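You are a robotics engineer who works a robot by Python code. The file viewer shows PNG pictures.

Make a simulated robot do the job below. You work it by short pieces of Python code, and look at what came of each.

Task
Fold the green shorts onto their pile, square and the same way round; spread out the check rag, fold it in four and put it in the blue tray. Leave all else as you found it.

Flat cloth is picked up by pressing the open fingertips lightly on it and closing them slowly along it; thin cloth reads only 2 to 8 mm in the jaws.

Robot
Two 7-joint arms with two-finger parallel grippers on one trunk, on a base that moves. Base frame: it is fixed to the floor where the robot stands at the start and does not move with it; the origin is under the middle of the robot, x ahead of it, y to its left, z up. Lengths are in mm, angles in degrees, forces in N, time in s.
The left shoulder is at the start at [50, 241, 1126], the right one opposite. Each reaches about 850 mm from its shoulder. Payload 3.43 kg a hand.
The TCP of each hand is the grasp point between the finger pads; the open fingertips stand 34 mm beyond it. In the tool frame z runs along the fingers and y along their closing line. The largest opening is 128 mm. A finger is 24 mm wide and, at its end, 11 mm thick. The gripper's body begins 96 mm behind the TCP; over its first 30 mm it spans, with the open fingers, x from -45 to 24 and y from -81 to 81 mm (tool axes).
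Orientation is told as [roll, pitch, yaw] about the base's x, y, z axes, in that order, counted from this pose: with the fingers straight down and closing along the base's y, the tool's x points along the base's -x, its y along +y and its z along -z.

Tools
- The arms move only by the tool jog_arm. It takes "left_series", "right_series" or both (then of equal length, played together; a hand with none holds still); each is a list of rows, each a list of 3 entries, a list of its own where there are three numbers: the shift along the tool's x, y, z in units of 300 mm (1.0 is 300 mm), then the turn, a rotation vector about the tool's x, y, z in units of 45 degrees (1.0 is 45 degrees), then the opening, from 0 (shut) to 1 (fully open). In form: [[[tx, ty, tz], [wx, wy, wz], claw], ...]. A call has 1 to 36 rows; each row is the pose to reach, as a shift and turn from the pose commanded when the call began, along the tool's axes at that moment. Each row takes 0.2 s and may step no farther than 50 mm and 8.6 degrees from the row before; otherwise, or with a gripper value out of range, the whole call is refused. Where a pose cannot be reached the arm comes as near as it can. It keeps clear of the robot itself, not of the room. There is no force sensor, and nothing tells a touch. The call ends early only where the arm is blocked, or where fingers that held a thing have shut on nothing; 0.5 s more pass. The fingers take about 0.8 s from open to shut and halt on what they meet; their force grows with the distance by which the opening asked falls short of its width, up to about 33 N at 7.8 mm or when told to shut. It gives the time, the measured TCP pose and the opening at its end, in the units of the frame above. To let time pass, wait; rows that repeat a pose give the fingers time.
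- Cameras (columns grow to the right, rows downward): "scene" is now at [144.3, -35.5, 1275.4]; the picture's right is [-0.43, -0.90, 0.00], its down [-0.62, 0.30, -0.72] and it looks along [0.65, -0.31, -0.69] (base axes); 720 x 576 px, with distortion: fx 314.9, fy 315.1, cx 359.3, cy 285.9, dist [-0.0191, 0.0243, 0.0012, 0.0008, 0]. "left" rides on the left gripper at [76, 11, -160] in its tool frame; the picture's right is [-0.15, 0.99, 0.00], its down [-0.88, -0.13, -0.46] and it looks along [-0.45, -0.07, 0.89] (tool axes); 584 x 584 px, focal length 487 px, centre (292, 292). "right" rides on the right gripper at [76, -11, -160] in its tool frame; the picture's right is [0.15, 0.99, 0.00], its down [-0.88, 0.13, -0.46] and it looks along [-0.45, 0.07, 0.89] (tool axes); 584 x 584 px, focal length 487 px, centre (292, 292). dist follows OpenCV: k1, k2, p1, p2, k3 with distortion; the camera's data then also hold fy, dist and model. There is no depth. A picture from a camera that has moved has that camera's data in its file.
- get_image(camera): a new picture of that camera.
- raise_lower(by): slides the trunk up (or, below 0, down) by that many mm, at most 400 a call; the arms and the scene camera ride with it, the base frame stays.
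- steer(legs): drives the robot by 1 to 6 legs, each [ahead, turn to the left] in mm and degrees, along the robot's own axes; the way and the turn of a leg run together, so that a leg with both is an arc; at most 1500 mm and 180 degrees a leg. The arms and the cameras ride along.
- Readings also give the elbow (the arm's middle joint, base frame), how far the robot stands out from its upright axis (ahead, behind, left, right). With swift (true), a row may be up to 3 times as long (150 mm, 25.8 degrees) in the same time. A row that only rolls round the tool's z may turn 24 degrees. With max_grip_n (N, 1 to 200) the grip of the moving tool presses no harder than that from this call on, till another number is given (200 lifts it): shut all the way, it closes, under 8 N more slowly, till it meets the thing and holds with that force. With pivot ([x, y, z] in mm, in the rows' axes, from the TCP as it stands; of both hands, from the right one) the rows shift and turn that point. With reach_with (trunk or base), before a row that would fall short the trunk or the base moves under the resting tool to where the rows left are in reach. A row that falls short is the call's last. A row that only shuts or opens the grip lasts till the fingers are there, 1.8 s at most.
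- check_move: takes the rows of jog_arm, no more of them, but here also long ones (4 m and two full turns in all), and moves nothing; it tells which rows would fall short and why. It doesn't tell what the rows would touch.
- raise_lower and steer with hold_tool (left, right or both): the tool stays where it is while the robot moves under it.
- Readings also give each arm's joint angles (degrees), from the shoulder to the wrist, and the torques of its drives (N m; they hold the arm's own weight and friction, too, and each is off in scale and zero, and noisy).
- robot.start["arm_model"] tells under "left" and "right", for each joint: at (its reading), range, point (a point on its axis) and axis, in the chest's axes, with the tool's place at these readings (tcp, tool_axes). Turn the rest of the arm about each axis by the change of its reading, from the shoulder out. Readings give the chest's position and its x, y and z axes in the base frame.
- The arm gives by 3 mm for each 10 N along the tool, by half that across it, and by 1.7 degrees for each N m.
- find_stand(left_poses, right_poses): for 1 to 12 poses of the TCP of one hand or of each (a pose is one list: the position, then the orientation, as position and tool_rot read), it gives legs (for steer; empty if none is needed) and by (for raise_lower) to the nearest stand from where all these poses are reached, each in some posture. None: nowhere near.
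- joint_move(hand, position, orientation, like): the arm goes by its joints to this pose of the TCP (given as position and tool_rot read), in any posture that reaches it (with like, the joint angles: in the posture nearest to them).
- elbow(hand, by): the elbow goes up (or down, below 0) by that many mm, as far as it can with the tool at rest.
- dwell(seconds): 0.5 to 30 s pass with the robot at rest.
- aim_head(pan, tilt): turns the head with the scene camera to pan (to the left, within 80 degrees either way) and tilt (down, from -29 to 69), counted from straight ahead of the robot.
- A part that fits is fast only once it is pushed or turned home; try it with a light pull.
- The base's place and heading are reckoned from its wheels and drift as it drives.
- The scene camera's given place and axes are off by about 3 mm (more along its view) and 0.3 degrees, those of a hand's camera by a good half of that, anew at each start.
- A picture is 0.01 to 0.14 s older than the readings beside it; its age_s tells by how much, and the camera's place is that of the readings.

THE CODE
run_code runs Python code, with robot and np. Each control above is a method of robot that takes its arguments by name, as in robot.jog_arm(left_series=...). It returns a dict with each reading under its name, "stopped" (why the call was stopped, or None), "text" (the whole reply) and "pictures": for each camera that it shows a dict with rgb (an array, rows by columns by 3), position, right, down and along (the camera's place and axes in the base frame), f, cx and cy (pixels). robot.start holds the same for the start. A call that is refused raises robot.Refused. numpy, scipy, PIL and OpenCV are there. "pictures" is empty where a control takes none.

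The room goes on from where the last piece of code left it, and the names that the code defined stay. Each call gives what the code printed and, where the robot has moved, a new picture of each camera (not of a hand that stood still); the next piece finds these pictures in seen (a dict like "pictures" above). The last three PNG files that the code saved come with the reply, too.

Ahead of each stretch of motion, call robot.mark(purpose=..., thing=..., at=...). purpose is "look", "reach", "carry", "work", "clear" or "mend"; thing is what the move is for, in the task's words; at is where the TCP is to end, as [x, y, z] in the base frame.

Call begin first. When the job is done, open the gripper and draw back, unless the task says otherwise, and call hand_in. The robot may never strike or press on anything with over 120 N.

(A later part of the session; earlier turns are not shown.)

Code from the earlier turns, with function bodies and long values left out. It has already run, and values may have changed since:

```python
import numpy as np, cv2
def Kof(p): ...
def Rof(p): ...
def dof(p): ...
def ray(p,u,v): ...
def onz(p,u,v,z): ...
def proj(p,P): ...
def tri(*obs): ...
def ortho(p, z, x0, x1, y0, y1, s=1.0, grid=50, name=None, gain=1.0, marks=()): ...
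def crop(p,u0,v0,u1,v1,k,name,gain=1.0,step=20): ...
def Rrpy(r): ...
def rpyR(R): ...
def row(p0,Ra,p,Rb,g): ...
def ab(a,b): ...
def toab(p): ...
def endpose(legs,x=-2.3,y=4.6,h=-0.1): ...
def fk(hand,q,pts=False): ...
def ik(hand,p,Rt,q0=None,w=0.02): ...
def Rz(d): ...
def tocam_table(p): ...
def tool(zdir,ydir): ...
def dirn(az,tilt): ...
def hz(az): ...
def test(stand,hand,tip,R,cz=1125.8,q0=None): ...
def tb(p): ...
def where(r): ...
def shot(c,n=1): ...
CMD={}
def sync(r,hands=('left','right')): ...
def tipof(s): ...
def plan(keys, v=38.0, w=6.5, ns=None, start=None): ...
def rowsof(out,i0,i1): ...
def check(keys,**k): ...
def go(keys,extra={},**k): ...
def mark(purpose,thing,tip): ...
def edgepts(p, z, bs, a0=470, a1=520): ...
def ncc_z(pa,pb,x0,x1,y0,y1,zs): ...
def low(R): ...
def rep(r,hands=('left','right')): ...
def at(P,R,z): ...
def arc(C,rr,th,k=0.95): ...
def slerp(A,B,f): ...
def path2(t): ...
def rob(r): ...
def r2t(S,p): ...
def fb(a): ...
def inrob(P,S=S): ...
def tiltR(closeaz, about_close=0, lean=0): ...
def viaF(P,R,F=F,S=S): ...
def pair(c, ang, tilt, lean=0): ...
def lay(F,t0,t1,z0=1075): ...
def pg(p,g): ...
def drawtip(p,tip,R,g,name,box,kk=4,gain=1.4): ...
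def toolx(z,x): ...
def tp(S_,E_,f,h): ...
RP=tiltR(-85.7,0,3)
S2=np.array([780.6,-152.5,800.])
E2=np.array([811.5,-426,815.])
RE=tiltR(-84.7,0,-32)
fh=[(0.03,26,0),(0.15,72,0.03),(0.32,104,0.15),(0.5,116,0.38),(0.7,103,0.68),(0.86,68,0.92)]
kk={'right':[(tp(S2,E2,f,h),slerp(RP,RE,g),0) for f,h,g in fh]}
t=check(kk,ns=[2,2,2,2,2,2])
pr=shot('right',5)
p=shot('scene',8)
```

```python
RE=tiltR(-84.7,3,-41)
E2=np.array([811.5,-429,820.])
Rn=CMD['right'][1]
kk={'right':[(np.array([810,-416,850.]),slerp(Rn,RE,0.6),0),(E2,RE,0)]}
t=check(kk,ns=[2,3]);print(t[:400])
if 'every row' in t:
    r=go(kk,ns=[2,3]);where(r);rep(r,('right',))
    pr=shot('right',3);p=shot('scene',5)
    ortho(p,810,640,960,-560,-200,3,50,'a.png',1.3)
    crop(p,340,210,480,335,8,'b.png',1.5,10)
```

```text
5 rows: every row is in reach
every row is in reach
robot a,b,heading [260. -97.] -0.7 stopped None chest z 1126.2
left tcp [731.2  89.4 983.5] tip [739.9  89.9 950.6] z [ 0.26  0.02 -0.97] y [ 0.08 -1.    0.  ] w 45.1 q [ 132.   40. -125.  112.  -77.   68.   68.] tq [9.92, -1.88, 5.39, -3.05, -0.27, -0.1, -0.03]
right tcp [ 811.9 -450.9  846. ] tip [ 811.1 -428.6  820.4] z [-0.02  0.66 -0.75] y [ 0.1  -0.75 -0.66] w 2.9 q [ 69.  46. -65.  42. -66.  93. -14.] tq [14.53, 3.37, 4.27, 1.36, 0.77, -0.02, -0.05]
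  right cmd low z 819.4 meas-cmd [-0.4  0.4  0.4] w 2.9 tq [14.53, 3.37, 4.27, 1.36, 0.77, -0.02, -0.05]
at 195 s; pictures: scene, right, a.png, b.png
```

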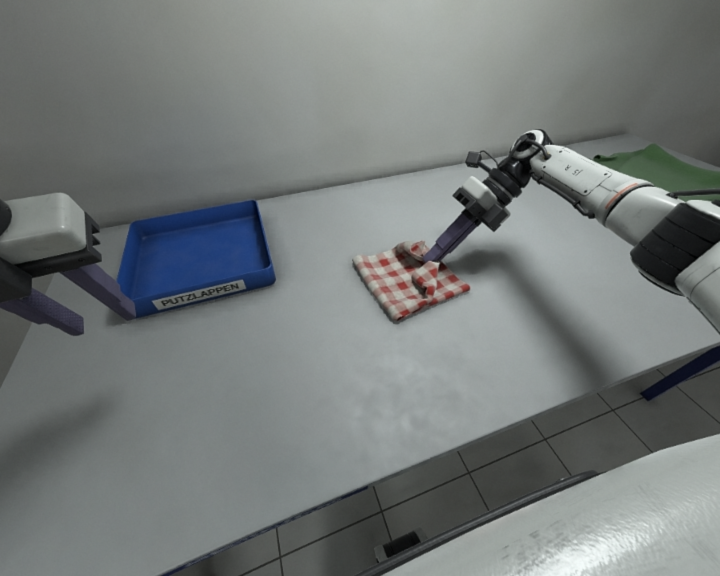

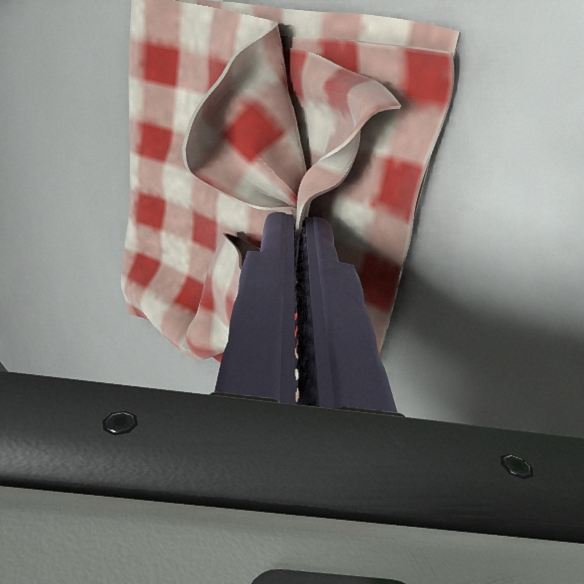

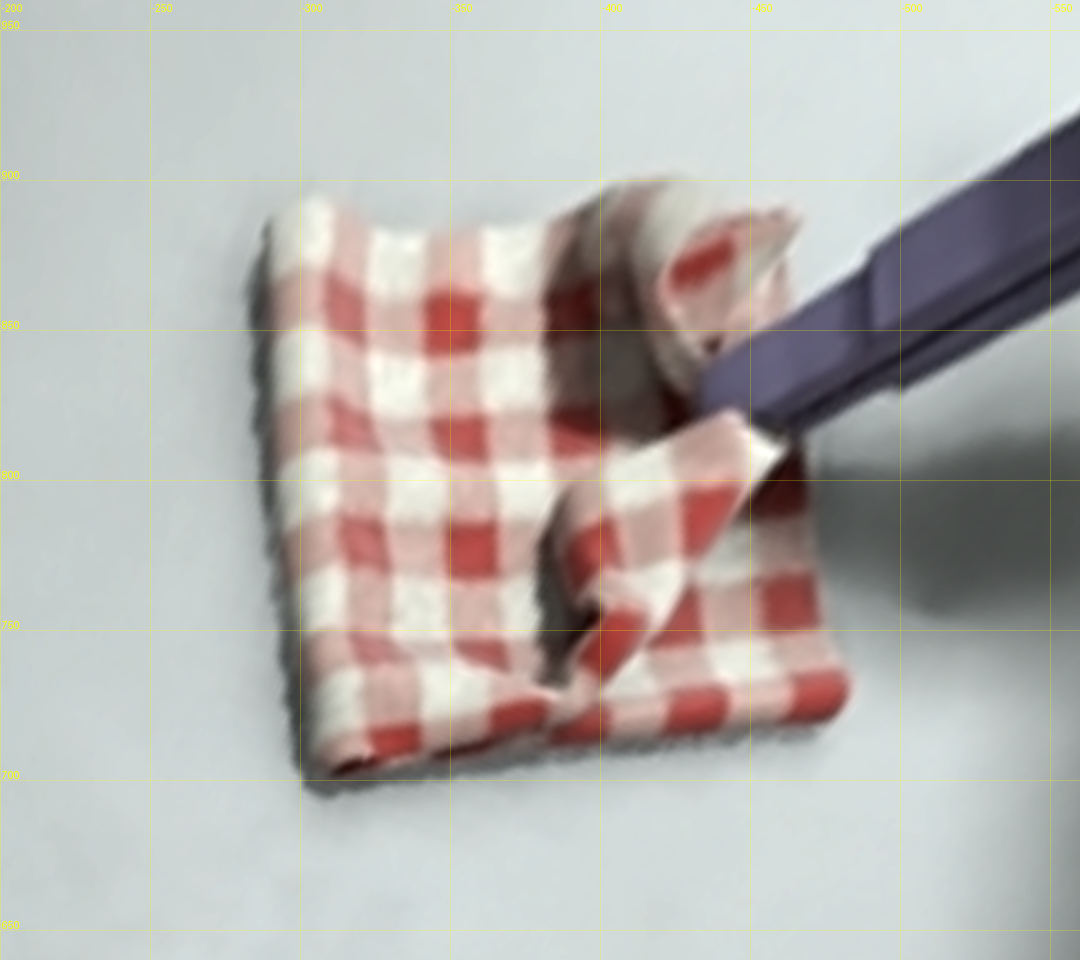

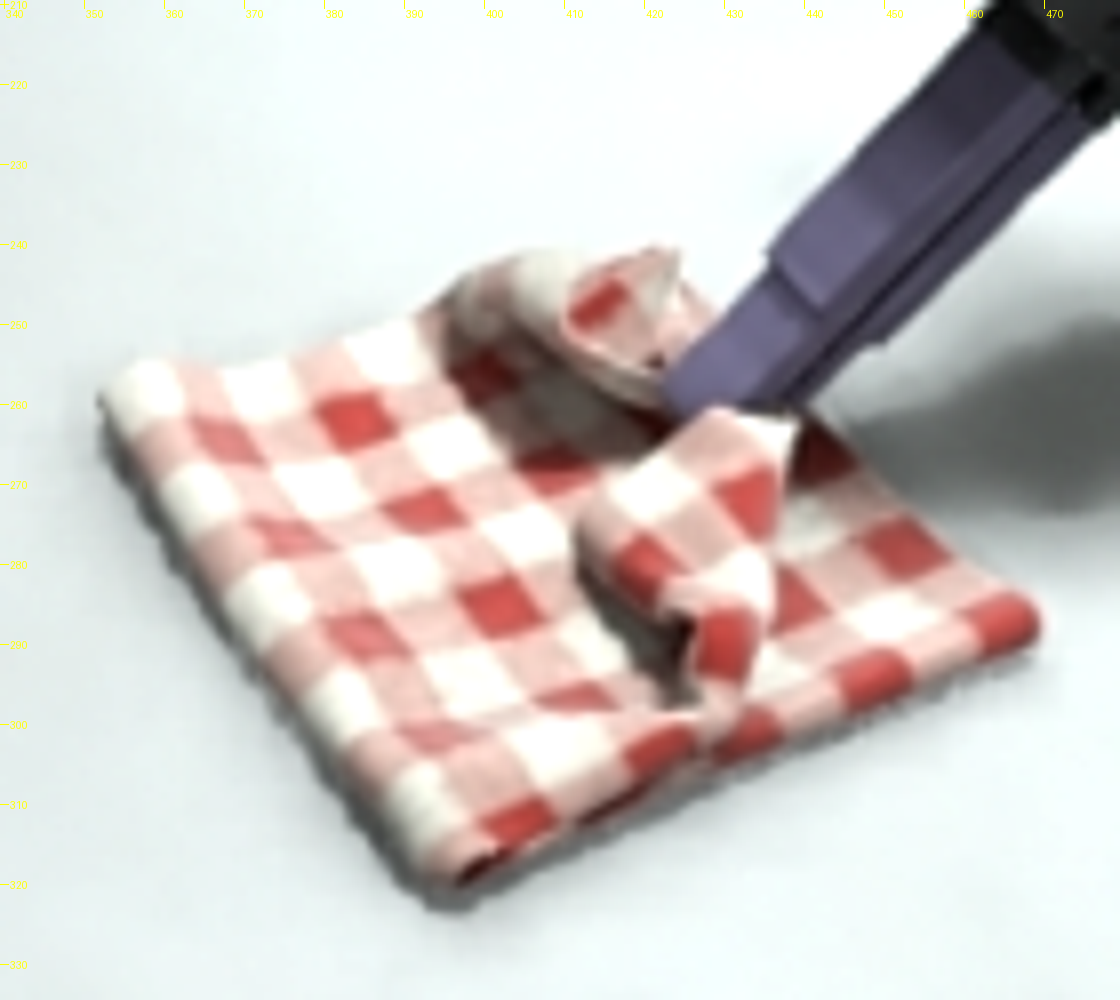

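```python
Ra=tiltR(-84.7,2,-26);Rb=tiltR(-84.7,2,-6)
kk={'right':[(np.array([812,-439,823.]),Ra,26),(np.array([814,-476,816.]),Rb,28),(np.array([812,-478,880.]),Rb,28)]}
t=check(kk,ns=[4,4,2]);print(t[:400])
if 'every row' in t:
    mark('clear','check rag',kk['right'][-1][0])
    r=go(kk,ns=[4,4,2]);where(r)
    pr=shot('right',3);p=shot('scene',5)
    ortho(p,810,640,960,-560,-200,3,50,'a.png',1.3)
    crop(p,340,210,480,335,8,'b.png',1.5,10)
    ortho(pr,810,680,920,-520,-260,4,20,'c.png',1.2)
```

```text
10 rows: every row is in reach
every row is in reach
robot a,b,heading [260. -97.] -0.7 stopped None chest z 1126.2
left tcp [731.3  89.2 983.3] tip [740.   89.7 950.4] z [ 0.26  0.02 -0.97] y [ 0.08 -1.    0.  ] w 45.1 q [ 132.   40. -125.  112.  -77.   68.   68.] tq [9.92, -1.29, 5.43, -3.01, -0.27, -0.15, -0.04]
right tcp [ 811.2 -481.6  914.7] tip [ 812.1 -478.   880.9] z [ 0.03  0.11 -0.99] y [ 0.1  -0.99 -0.1 ] w 29.1 q [ 85.  51. -77.  69. -91.  94.  12.] tq [14.1, 0.1, 6.12, 0.46, 0.19, -0.03, -0.04]
at 198 s; pictures: scene, right, a.png, b.png, c.png
```

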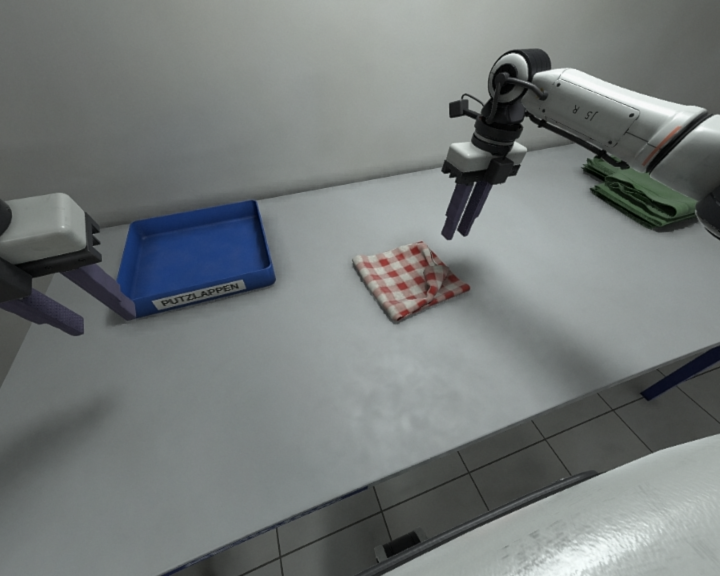

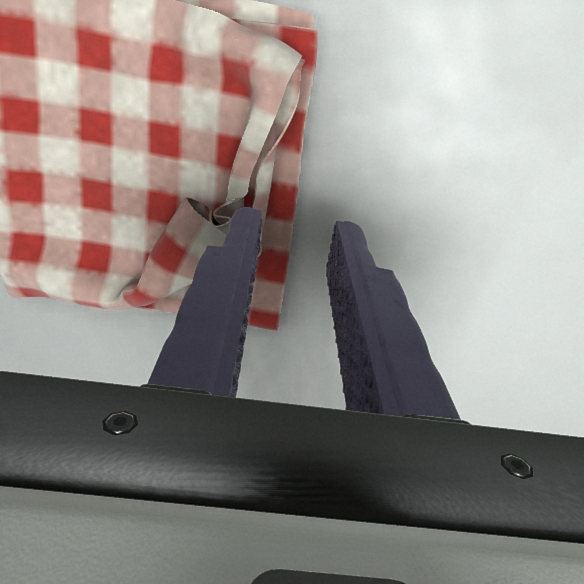

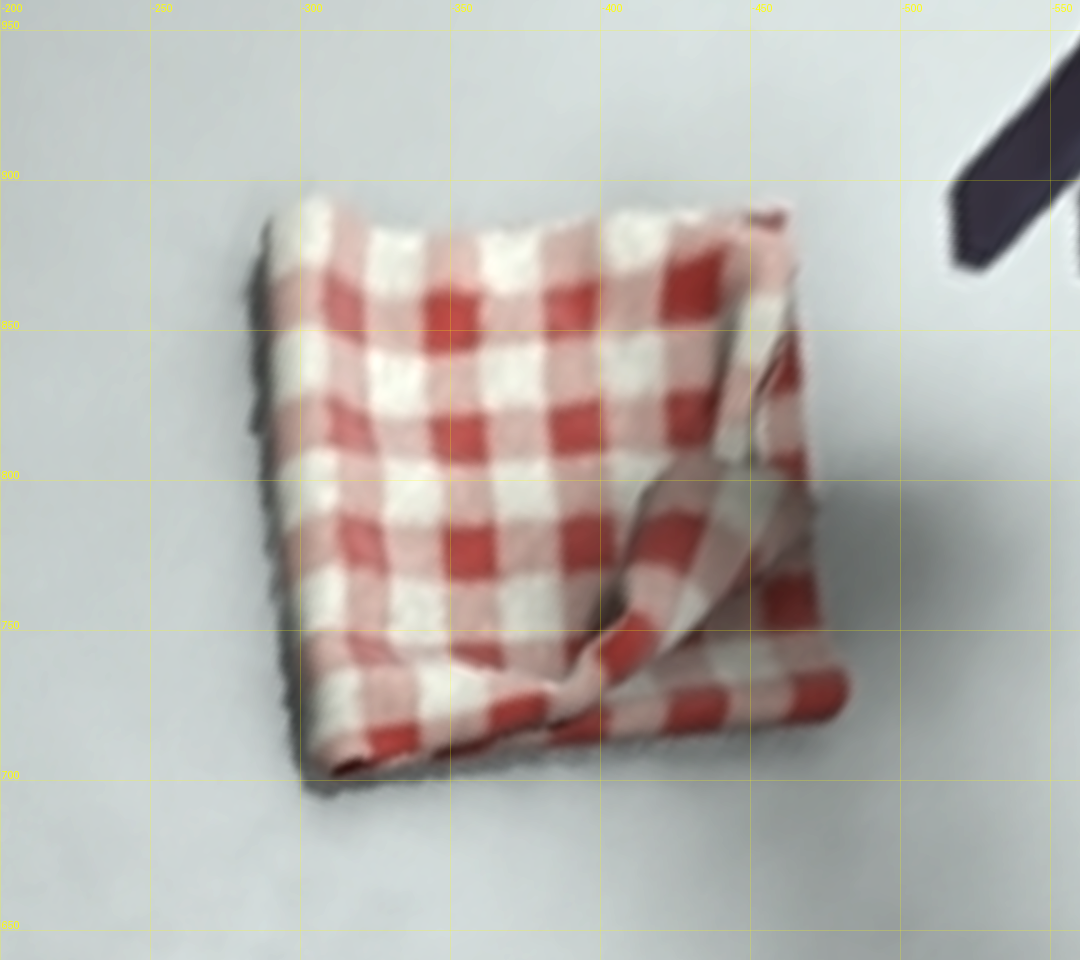

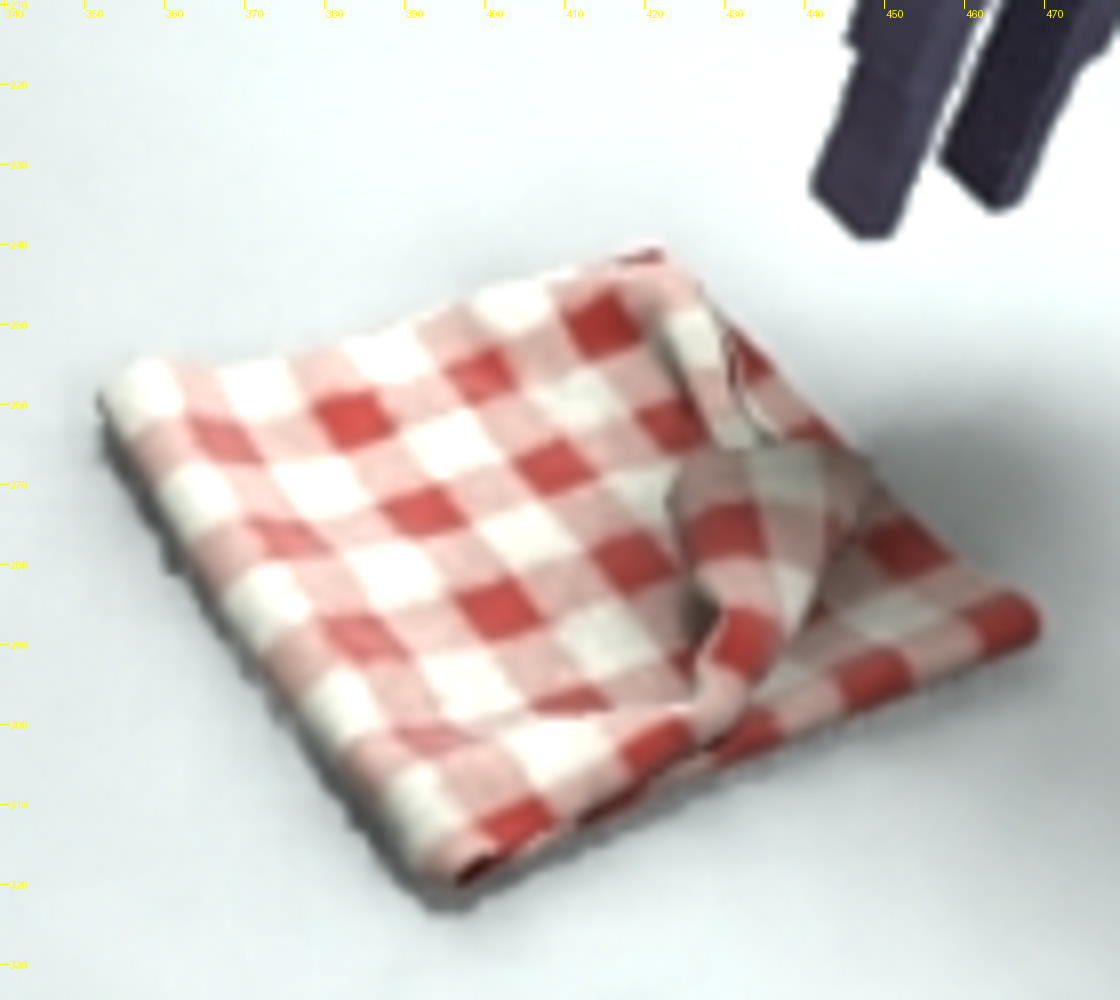

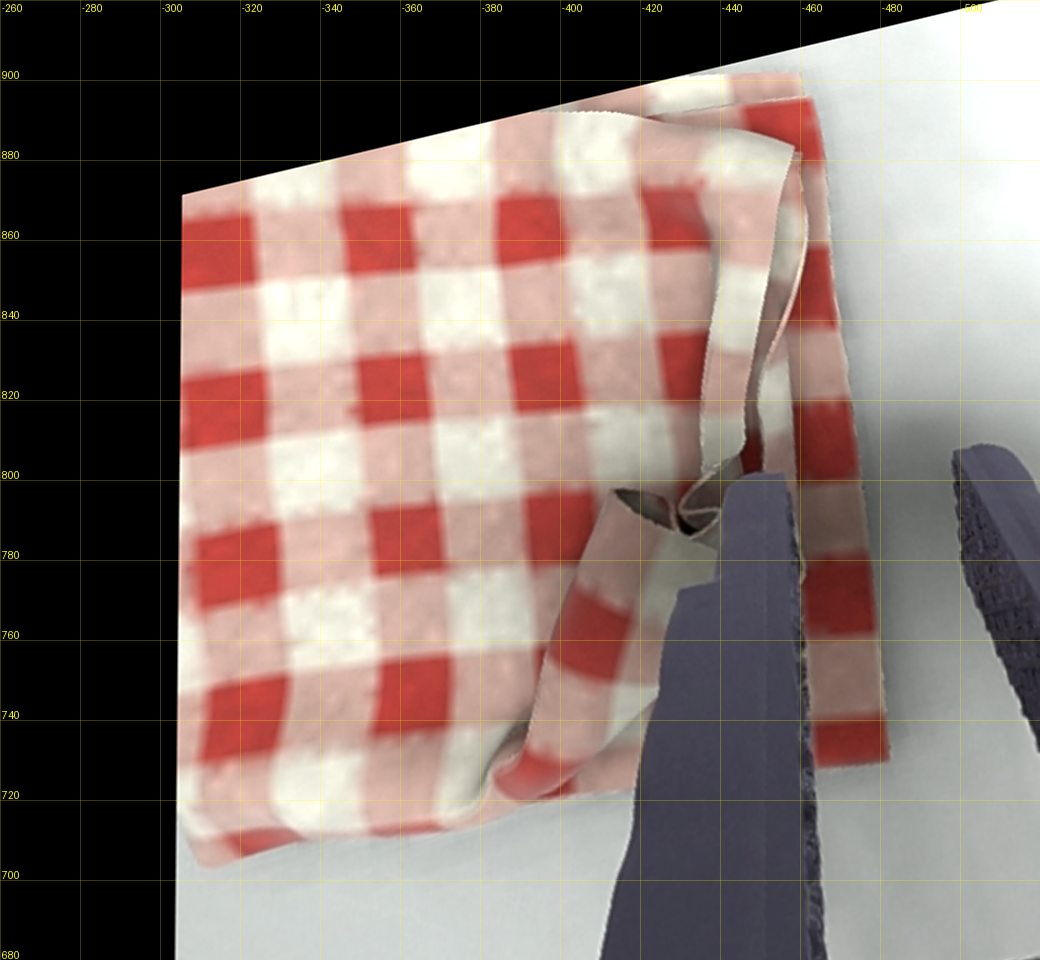

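```python
crop(pr,100,40,330,340,4,'a.png',1.4,20)
print('corner',tri((pr,188,198),(p,424.5,266.5)))
print('flat red centre',tri((pr,97,195),(p,401.5,285.5)),tri((pr,165,138),(p,408.5,267.5)))
print('edge strip',tri((pr,257,162),(p,430,254)),tri((pr,302,60),(p,424,243)))
```

```text
corner (array([ 800.41368762, -417.77447799,  821.08730555]), [1.0391970468810292, 1.039197046881118])
flat red centre (array([ 782.45005185, -359.26602296,  803.07934724]), [0.26636803695578687, 0.2663680369554968]) (array([ 824.91915518, -395.51301452,  803.74085897]), [0.8966694850829985, 0.8966694850829416])
edge strip (array([ 829.89187269, -448.96868932,  821.2057817 ]), [0.5982372782658899, 0.5982372782657754]) (array([ 880.34673214, -460.78111502,  810.22668226]), [1.8855031897926742, 1.8855031897928645])
at 198 s; pictures: a.png
```

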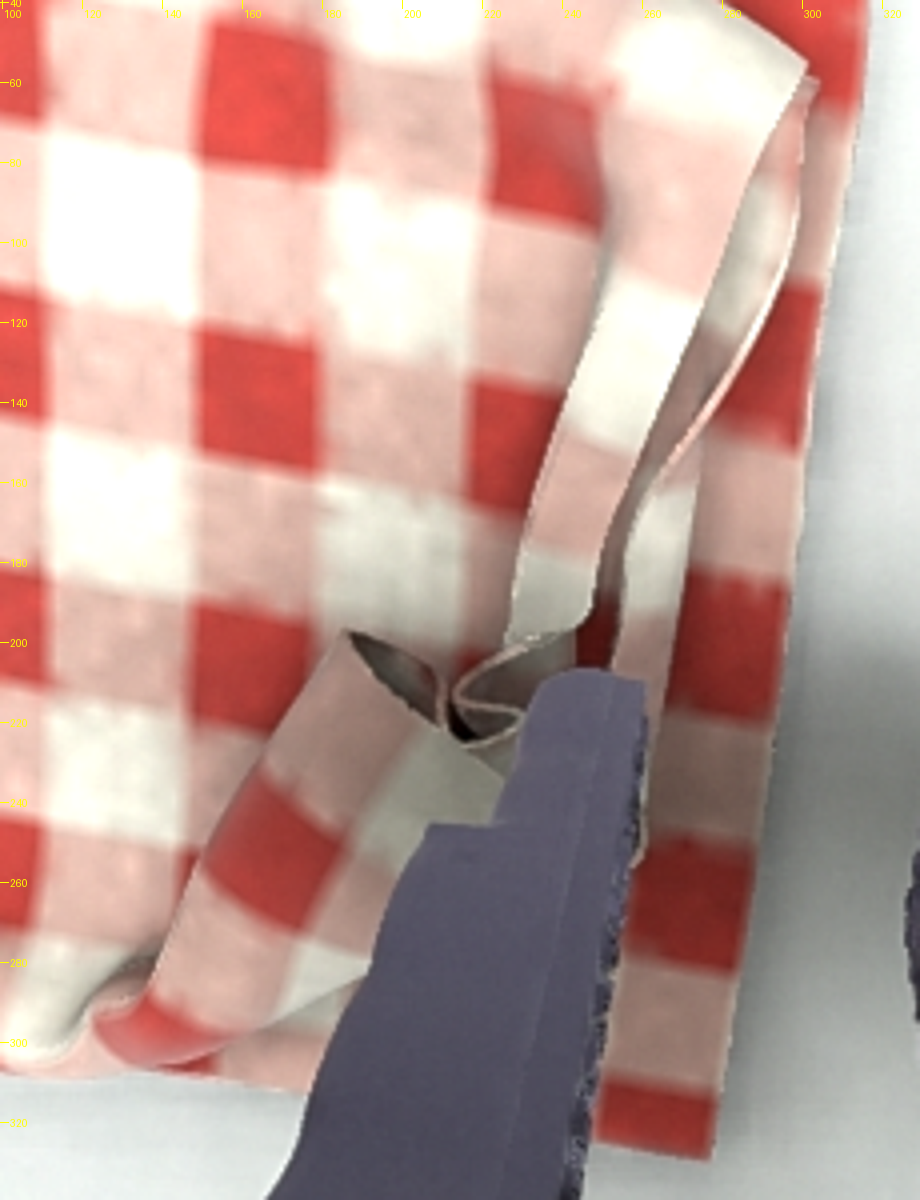

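```python
Rs=tiltR(228,0,4)
Rn=CMD['right'][1]
kk={'right':[(np.array([815,-410,855.]),slerp(Rn,Rs,0.75),0),(np.array([814,-397,826.]),Rs,0),(np.array([812,-399,812.5]),Rs,0),
   (np.array([776,-440,815.]),Rs,0),(np.array([748,-468,819.5]),Rs,0),(np.array([728,-490,823.]),Rs,0),(np.array([735,-500,880.]),Rs,0)]}
ns=[6,2,2,4,3,2,2]
t=check(kk,ns=ns);print(t[:400])
if 'every row' in t:
    mark('mend','check rag',kk['right'][-2][0])
    r=go(kk,ns=ns);where(r)
    pr=shot('right',3);p=shot('scene',5)
    ortho(p,810,640,960,-560,-200,3,50,'a.png',1.3)
    crop(p,340,210,480,335,8,'b.png',1.5,10)
    ortho(pr,810,680,920,-520,-260,4,20,'c.png',1.2)
```

```text
21 rows: every row is in reach
every row is in reach
robot a,b,heading [260. -97.] -0.7 stopped None chest z 1126.2
left tcp [731.2  89.1 983.4] tip [739.9  89.7 950.5] z [ 0.26  0.02 -0.97] y [ 0.08 -1.    0.  ] w 45.1 q [ 132.   40. -125.  112.  -77.   68.   68.] tq [10.44, -1.57, 4.87, -2.85, -0.23, -0.15, -0.04]
right tcp [ 735.8 -498.7  914.6] tip [ 734.3 -500.3  880.7] z [-0.04 -0.05 -1.  ] y [-0.67 -0.74  0.06] w 0.0 q [ 84.  61. -77.  89. -94. 101.  68.] tq [11.58, 0.2, 6.4, 0.17, -0.07, 0.09, 0.04]
at 202 s; pictures: scene, right, a.png, b.png, c.png
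```

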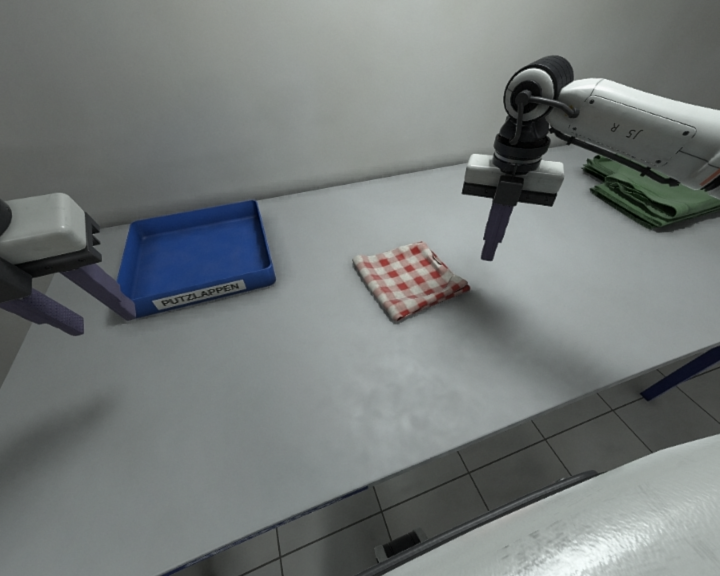

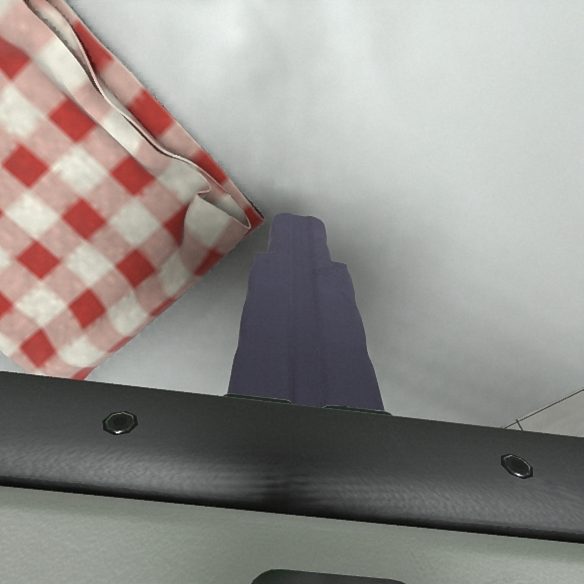

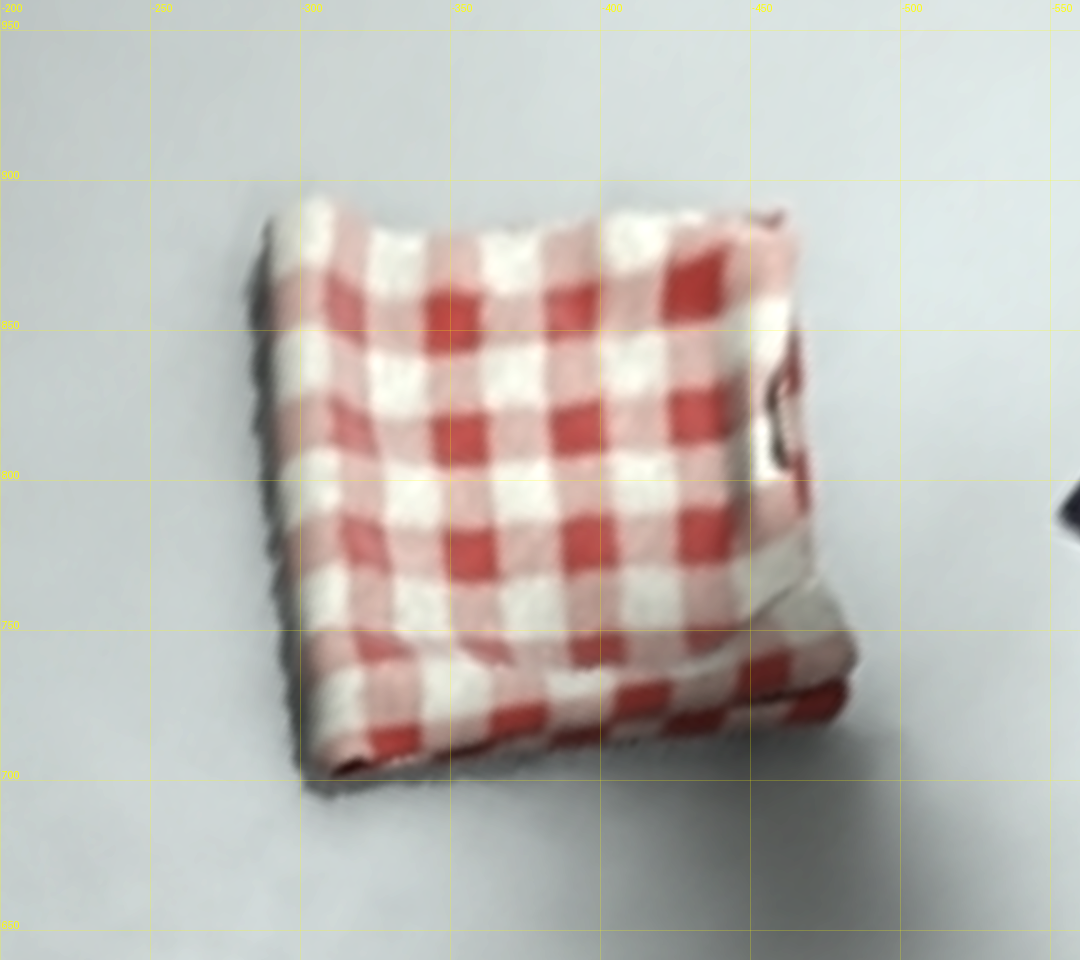

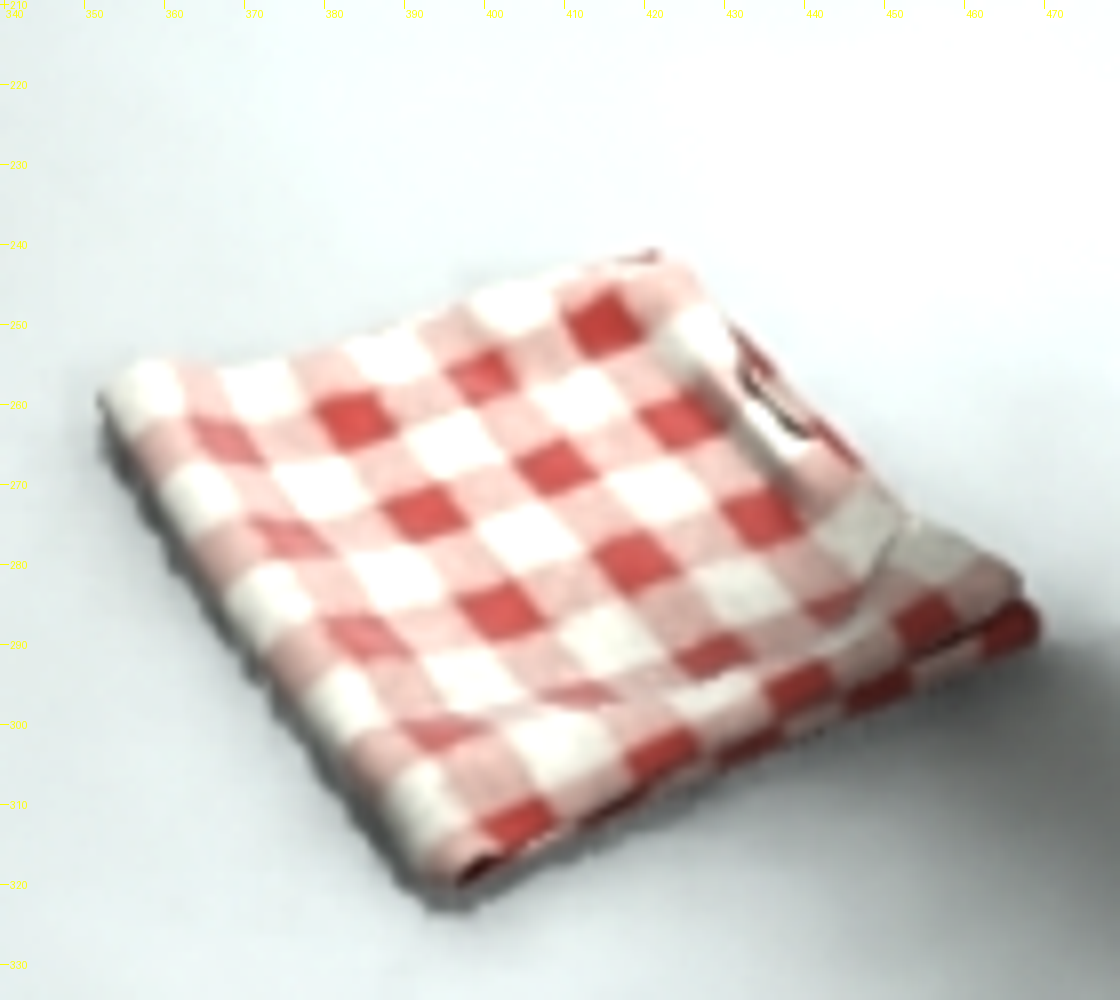

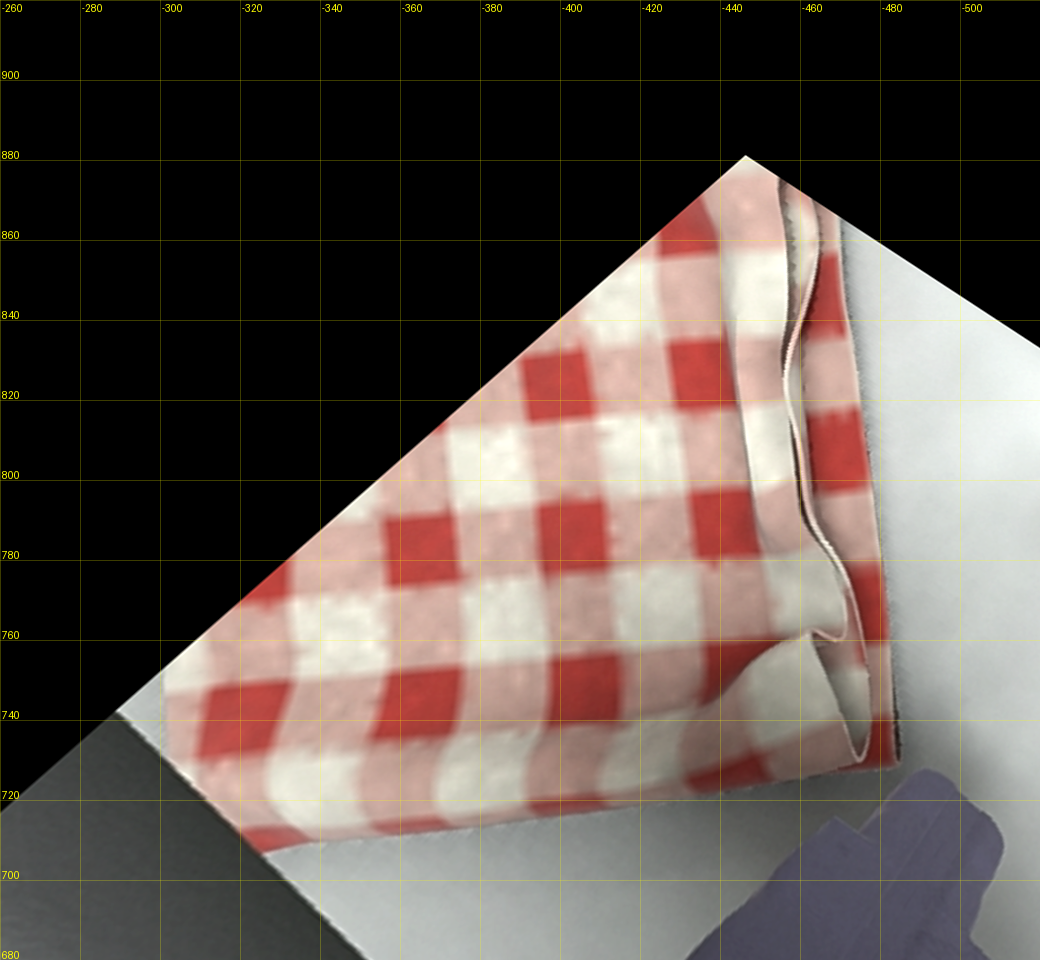

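```python
p=shot('scene',6)
crop(p,100,185,290,330,6,'a.png',1.6,10)
ortho(p,842,840,1200,-170,190,2.6,20,'b.png',1.6)
ortho(p,802,840,1200,-170,190,2.6,20,'c.png',1.6)
```

```text
at 202 s; pictures: a.png, b.png, c.png
```

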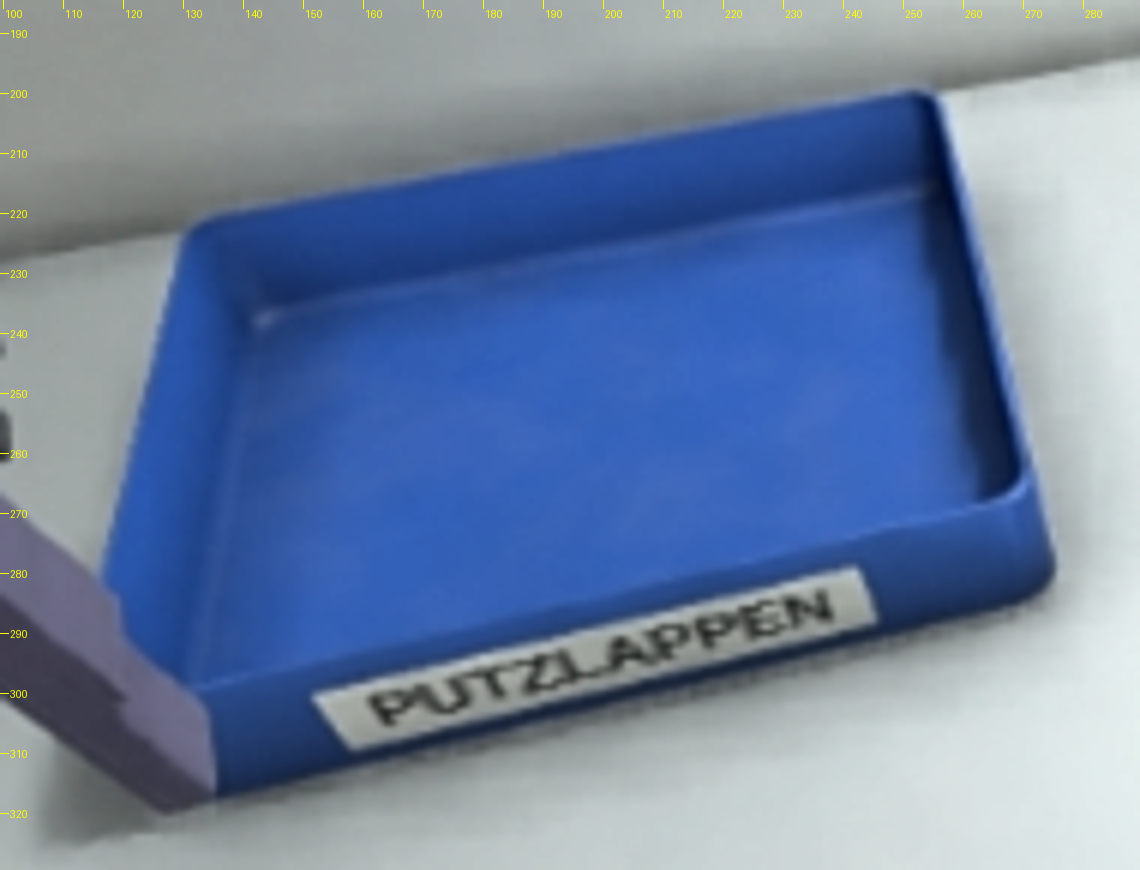

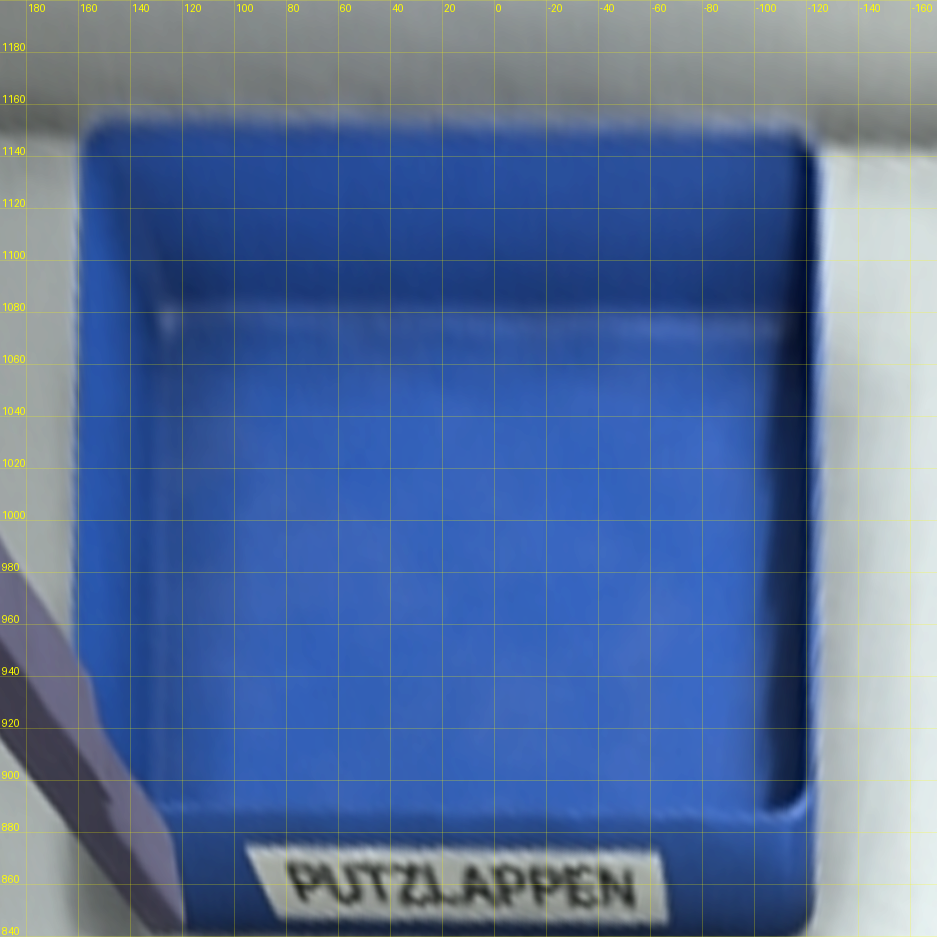

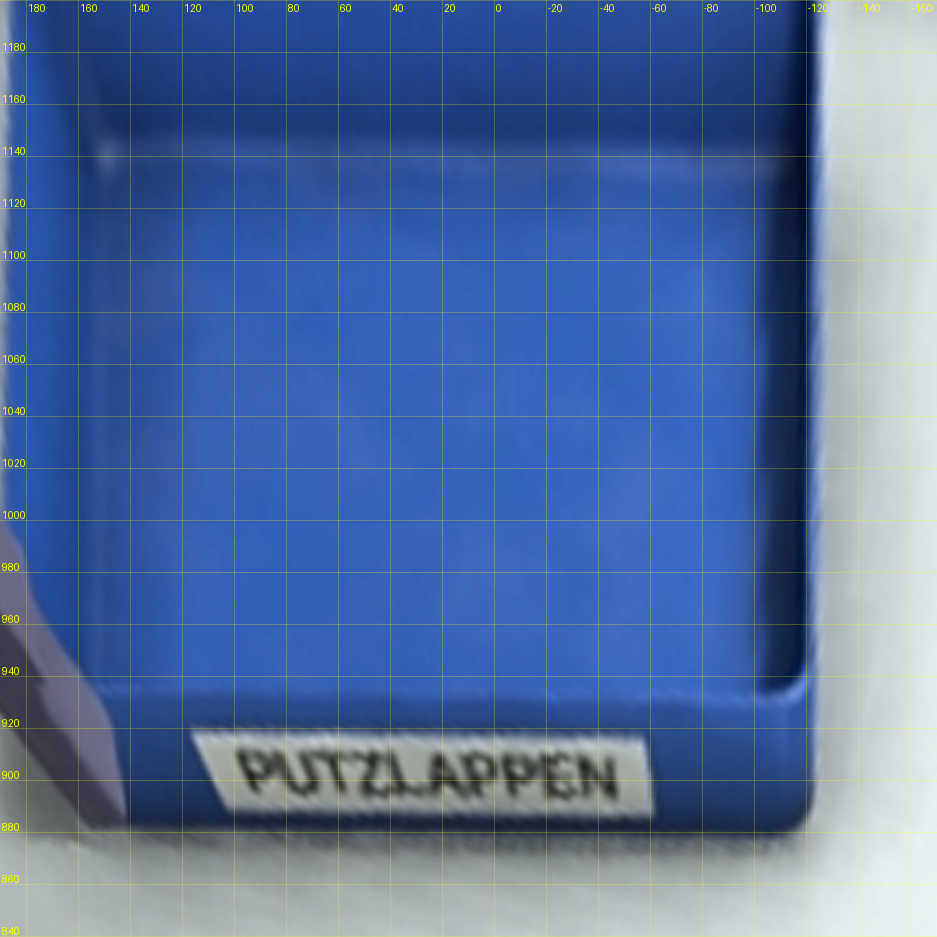

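```python
St=(260,-97,-0.7)
qL=np.array(r['left_joint angles'])
for tilt in (20,28,35):
  for ln in (6,9,12):
    print(tilt,ln,end=' ');q=test(St,'left',[793,-312,803],tiltR(275,tilt,ln),q0=qL)
for St2 in [(260,-97,-6),(260,-97,-9)]:
  for tilt in (15,22,28):
    print(St2,tilt,end=' ');q=test(St2,'left',[793,-312,803],tiltR(275,tilt,6),q0=qL)
print('tray, same way round')
for tilt in (28,35):
  print(tilt,end=' ');q=test(St,'left',[1013,-70,975],tiltR(270,tilt,15),q0=qL)
  print(tilt,end=' ');q=test(St,'left',[1013,82,818],tiltR(270,tilt,28),q0=q)
for tilt,ln in ((28,6),(35,6),(28,9),(22,10)):
    kk={'left':[(np.array([780,-150,900.]),tiltR(275,tilt,ln),46),(np.array([793,-312,860.]),tiltR(275,tilt,ln),46),(np.array([793,-325,804.]),tiltR(275,tilt,ln),46)]}
    print(tilt,ln,check(kk)[:260])
```

```text
20 6 left tcp [ 524. -206. -291.] err 10.0 4.3 q [  79.  -20.  -90.   53. -119.   73.   81.] elb [329. 116. -53.] wr [ 434. -165.  -73.]
20 9 left tcp [ 524. -205. -291.] err 5.4 2.3 q [  79.  -20.  -90.   53. -118.   72.   80.] elb [330. 116. -53.] wr [ 436. -164.  -74.]
20 12 left tcp [ 524. -203. -291.] err 0.9 0.4 q [  80.  -20.  -91.   52. -116.   71.   80.] elb [330. 116. -50.] wr [ 440. -163.  -74.]
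28 6 left tcp [ 519. -207. -293.] err 8.3 3.6 q [  76.  -20.  -90.   58. -131.   76.   86.] elb [326. 116. -68.] wr [ 403. -174.  -87.]
28 9 left tcp [ 519. -205. -293.] err 3.9 1.7 q [  76.  -20.  -90.   58. -131.   75.   86.] elb [326. 116. -67.] wr [ 405. -173.  -88.]
28 12 left tcp [ 519. -204. -293.] err 0.1 0.0 q [  82.  -20.  -98.   58. -122.   69.   89.] elb [331. 117. -43.] wr [ 407. -171.  -89.]
35 6 left tcp [ 516. -207. -295.] err 8.0 3.5 q [  73.  -20.  -90.   62. -142.   79.   90.] elb [321. 116. -85.] wr [ 377. -179. -104.]
35 9 left tcp [ 516. -206. -295.] err 3.9 1.7 q [  73.  -20.  -90.   62. -142.   78.   90.] elb [321. 116. -85.] wr [ 378. -178. -104.]
35 12 left tcp [ 516. -205. -295.] err 0.2 0.1 q [  77.  -20.  -96.   62. -136.   74.   93.] elb [327. 116. -66.] wr [ 379. -177. -105.]
(260, -97, -6) 15 left tcp [ 543. -156. -290.] err 0.2 0.1 q [  85.  -20.  -97.   44. -103.   74.   78.] elb [333. 116. -28.] wr [ 479. -144.  -63.]
(260, -97, -6) 22 left tcp [ 539. -157. -291.] err 0.0 0.0 q [  91.  -20. -109.   53. -100.   68.   88.] elb [335. 117.  -2.] wr [ 449. -152.  -74.]
(260, -97, -6) 28 left tcp [ 536. -158. -293.] err 0.0 0.0 q [  91.  -20. -110.   58. -108.   69.   96.] elb [335. 117.  -3.] wr [ 424. -158.  -85.]
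(260, -97, -9) 15 left tcp [ 551. -128. -290.] err 0.0 0.0 q [  98.  -19. -122.   50.  -75.   61.   81.] elb [336. 124.  31.] wr [ 486. -119.  -63.]
(260, -97, -9) 22 left tcp [ 547. -129. -291.] err 0.0 0.0 q [ 101.  -20. -125.   58.  -83.   58.   92.] elb [333. 120.  43.] wr [ 456. -128.  -74.]
(260, -97, -9) 28 left tcp [ 544. -130. -293.] err 0.0 0.0 q [ 100.  -20. -123.   62.  -94.   60.  101.] elb [333. 119.  40.] wr [ 432. -135.  -85.]
tray, same way round
28 left tcp [ 737.   44. -122.] err 0.1 0.0 q [ 103.   -1. -111.   28.  -66.   61.   25.] elb [353. 217.  63.] wr [628.  97.  81.]
28 left tcp [ 736.  202. -281.] err 0.0 0.0 q [  84.   22. -100.   34.  -58.   49.   -6.] elb [342. 341. -35.] wr [635. 301. -92.]
35 left tcp [ 733.   43. -124.] err 0.0 0.0 q [ 107.    6. -115.   48.  -75.   50.   38.] elb [349. 256.  82.] wr [601.  92.  65.]
35 left tcp [ 733.  202. -282.] err 0.0 0.0 q [  85.   29. -103.   50.  -66.   36.    3.] elb [328. 376. -31.] wr [ 607.  294. -105.]
13 rows: left hand would fall short: row 11, 12, 13 (row 11: the arm would meet the robot's body; short by 27.0 mm and 0.0 degrees; no clear posture reaches the last pose from here; it does with the tool turned by [-13.0, 2.0, -7.0] degrees about the base axes; with reach_with the robot looks for a place from which the rows are in reach)
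28 6 left hand would fall short: row 11, 12, 13 (row 11: the arm would meet the robot's body; short by 27.0 mm and 0.0 degrees; no clear posture reaches the last pose from here; it does with the tool turned by [-13.0, 2.0, -7.0] degrees about the base axes; with re
13 rows: left hand would fall short: row 11, 12, 13 (row 11: the arm would meet the robot's body; short by 26.0 mm and 0.0 degrees; no clear posture reaches the last pose from here; it does with the tool turned by [-12.0, 2.0, -9.0] degrees about the base axes; with reach_with the robot looks for a place from which the rows are in reach)
35 6 left hand would fall short: row 11, 12, 13 (row 11: the arm would meet the robot's body; short by 26.0 mm and 0.0 degrees; no clear posture reaches the last pose from here; it does with the tool turned by [-12.0, 2.0, -9.0] degrees about the base axes; with re
13 rows: left hand would fall short: row 11, 12, 13 (row 11: the arm would meet the robot's body; short by 15.0 mm and 0.0 degrees; no clear posture reaches the last pose from here; it does with the tool turned by [-11.0, -9.0, -4.0] degrees about the base axes; with reach_with the robot looks for a place from which the rows are in reach)
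28 9 left hand would fall short: row 11, 12, 13 (row 11: the arm would meet the robot's body; short by 15.0 mm and 0.0 degrees; no clear posture reaches the last pose from here; it does with the tool turned by [-11.0, -9.0, -4.0] degrees about the base axes; with r
13 rows: left hand would fall short: row 11, 12, 13 (row 11: the arm would meet the robot's body; short by 13.0 mm and 0.0 degrees; no clear posture reaches the last pose from here; it does with the tool turned by [-12.0, -9.0, -2.0] degrees about the base axes; with reach_with the robot looks for a place from which the rows are in reach)
22 10 left hand would fall short: row 11, 12, 13 (row 11: the arm would meet the robot's body; short by 13.0 mm and 0.0 degrees; no clear posture reaches the last pose from here; it does with the tool turned by [-12.0, -9.0, -2.0] degrees about the base axes; with r
at 202 s; pictures: scene
```

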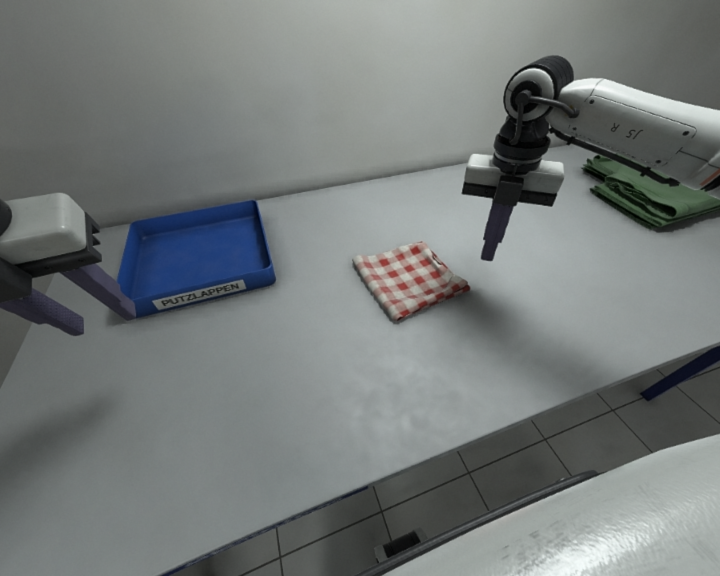

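```python
mark('reach','check rag',np.array([793,-312,803.]))
r=robot.steer(legs=[[0,-9]]);sync(r);where(r)
p=shot('scene',5)
ortho(p,810,640,960,-560,-200,3,20,'a.png',1.2)
for tilt,ln in ((22,6),(26,6),(18,6)):
    kk={'left':[(np.array([780,-150,900.]),tiltR(275,tilt,ln),46),(np.array([793,-312,860.]),tiltR(275,tilt,ln),46),(np.array([793,-330,804.]),tiltR(275,tilt,ln),46)]}
    print(tilt,ln,check(kk)[:260])
```

```text
robot a,b,heading [262. -99.] -9.2 stopped None chest z 1126.3
left tcp [754.5  14.2 983.4] tip [763.2  13.4 950.5] z [ 0.26 -0.02 -0.97] y [-0.08 -1.    0.  ] w 45.1 q [ 132.   40. -125.  112.  -77.   68.   68.] tq [10.07, -1.02, 5.32, -2.82, -0.32, -0.22, -0.03]
right tcp [ 668.8 -566.8  914.3] tip [ 667.  -568.2  880.4] z [-0.05 -0.04 -1.  ] y [-0.77 -0.63  0.07] w 0.0 q [ 84.  61. -77.  89. -95. 101.  68.] tq [12.29, 0.33, 6.22, 0.15, -0.09, 0.1, 0.04]
11 rows: every row is in reach
22 6 every row is in reach
11 rows: every row is in reach
26 6 every row is in reach
11 rows: left hand would fall short: row 11 (row 11: the arm would meet the robot's body; short by 4.0 mm and 0.0 degrees; the last pose is in reach with the trunk moved by -50.0 mm; with reach_with the robot looks for a place from which the rows are in reach)
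18 6 left hand would fall short: row 11 (row 11: the arm would meet the robot's body; short by 4.0 mm and 0.0 degrees; the last pose is in reach with the trunk moved by -50.0 mm; with reach_with the robot looks for a place from which the rows are in reach)
at 204 s; pictures: scene, right, left, a.png
```

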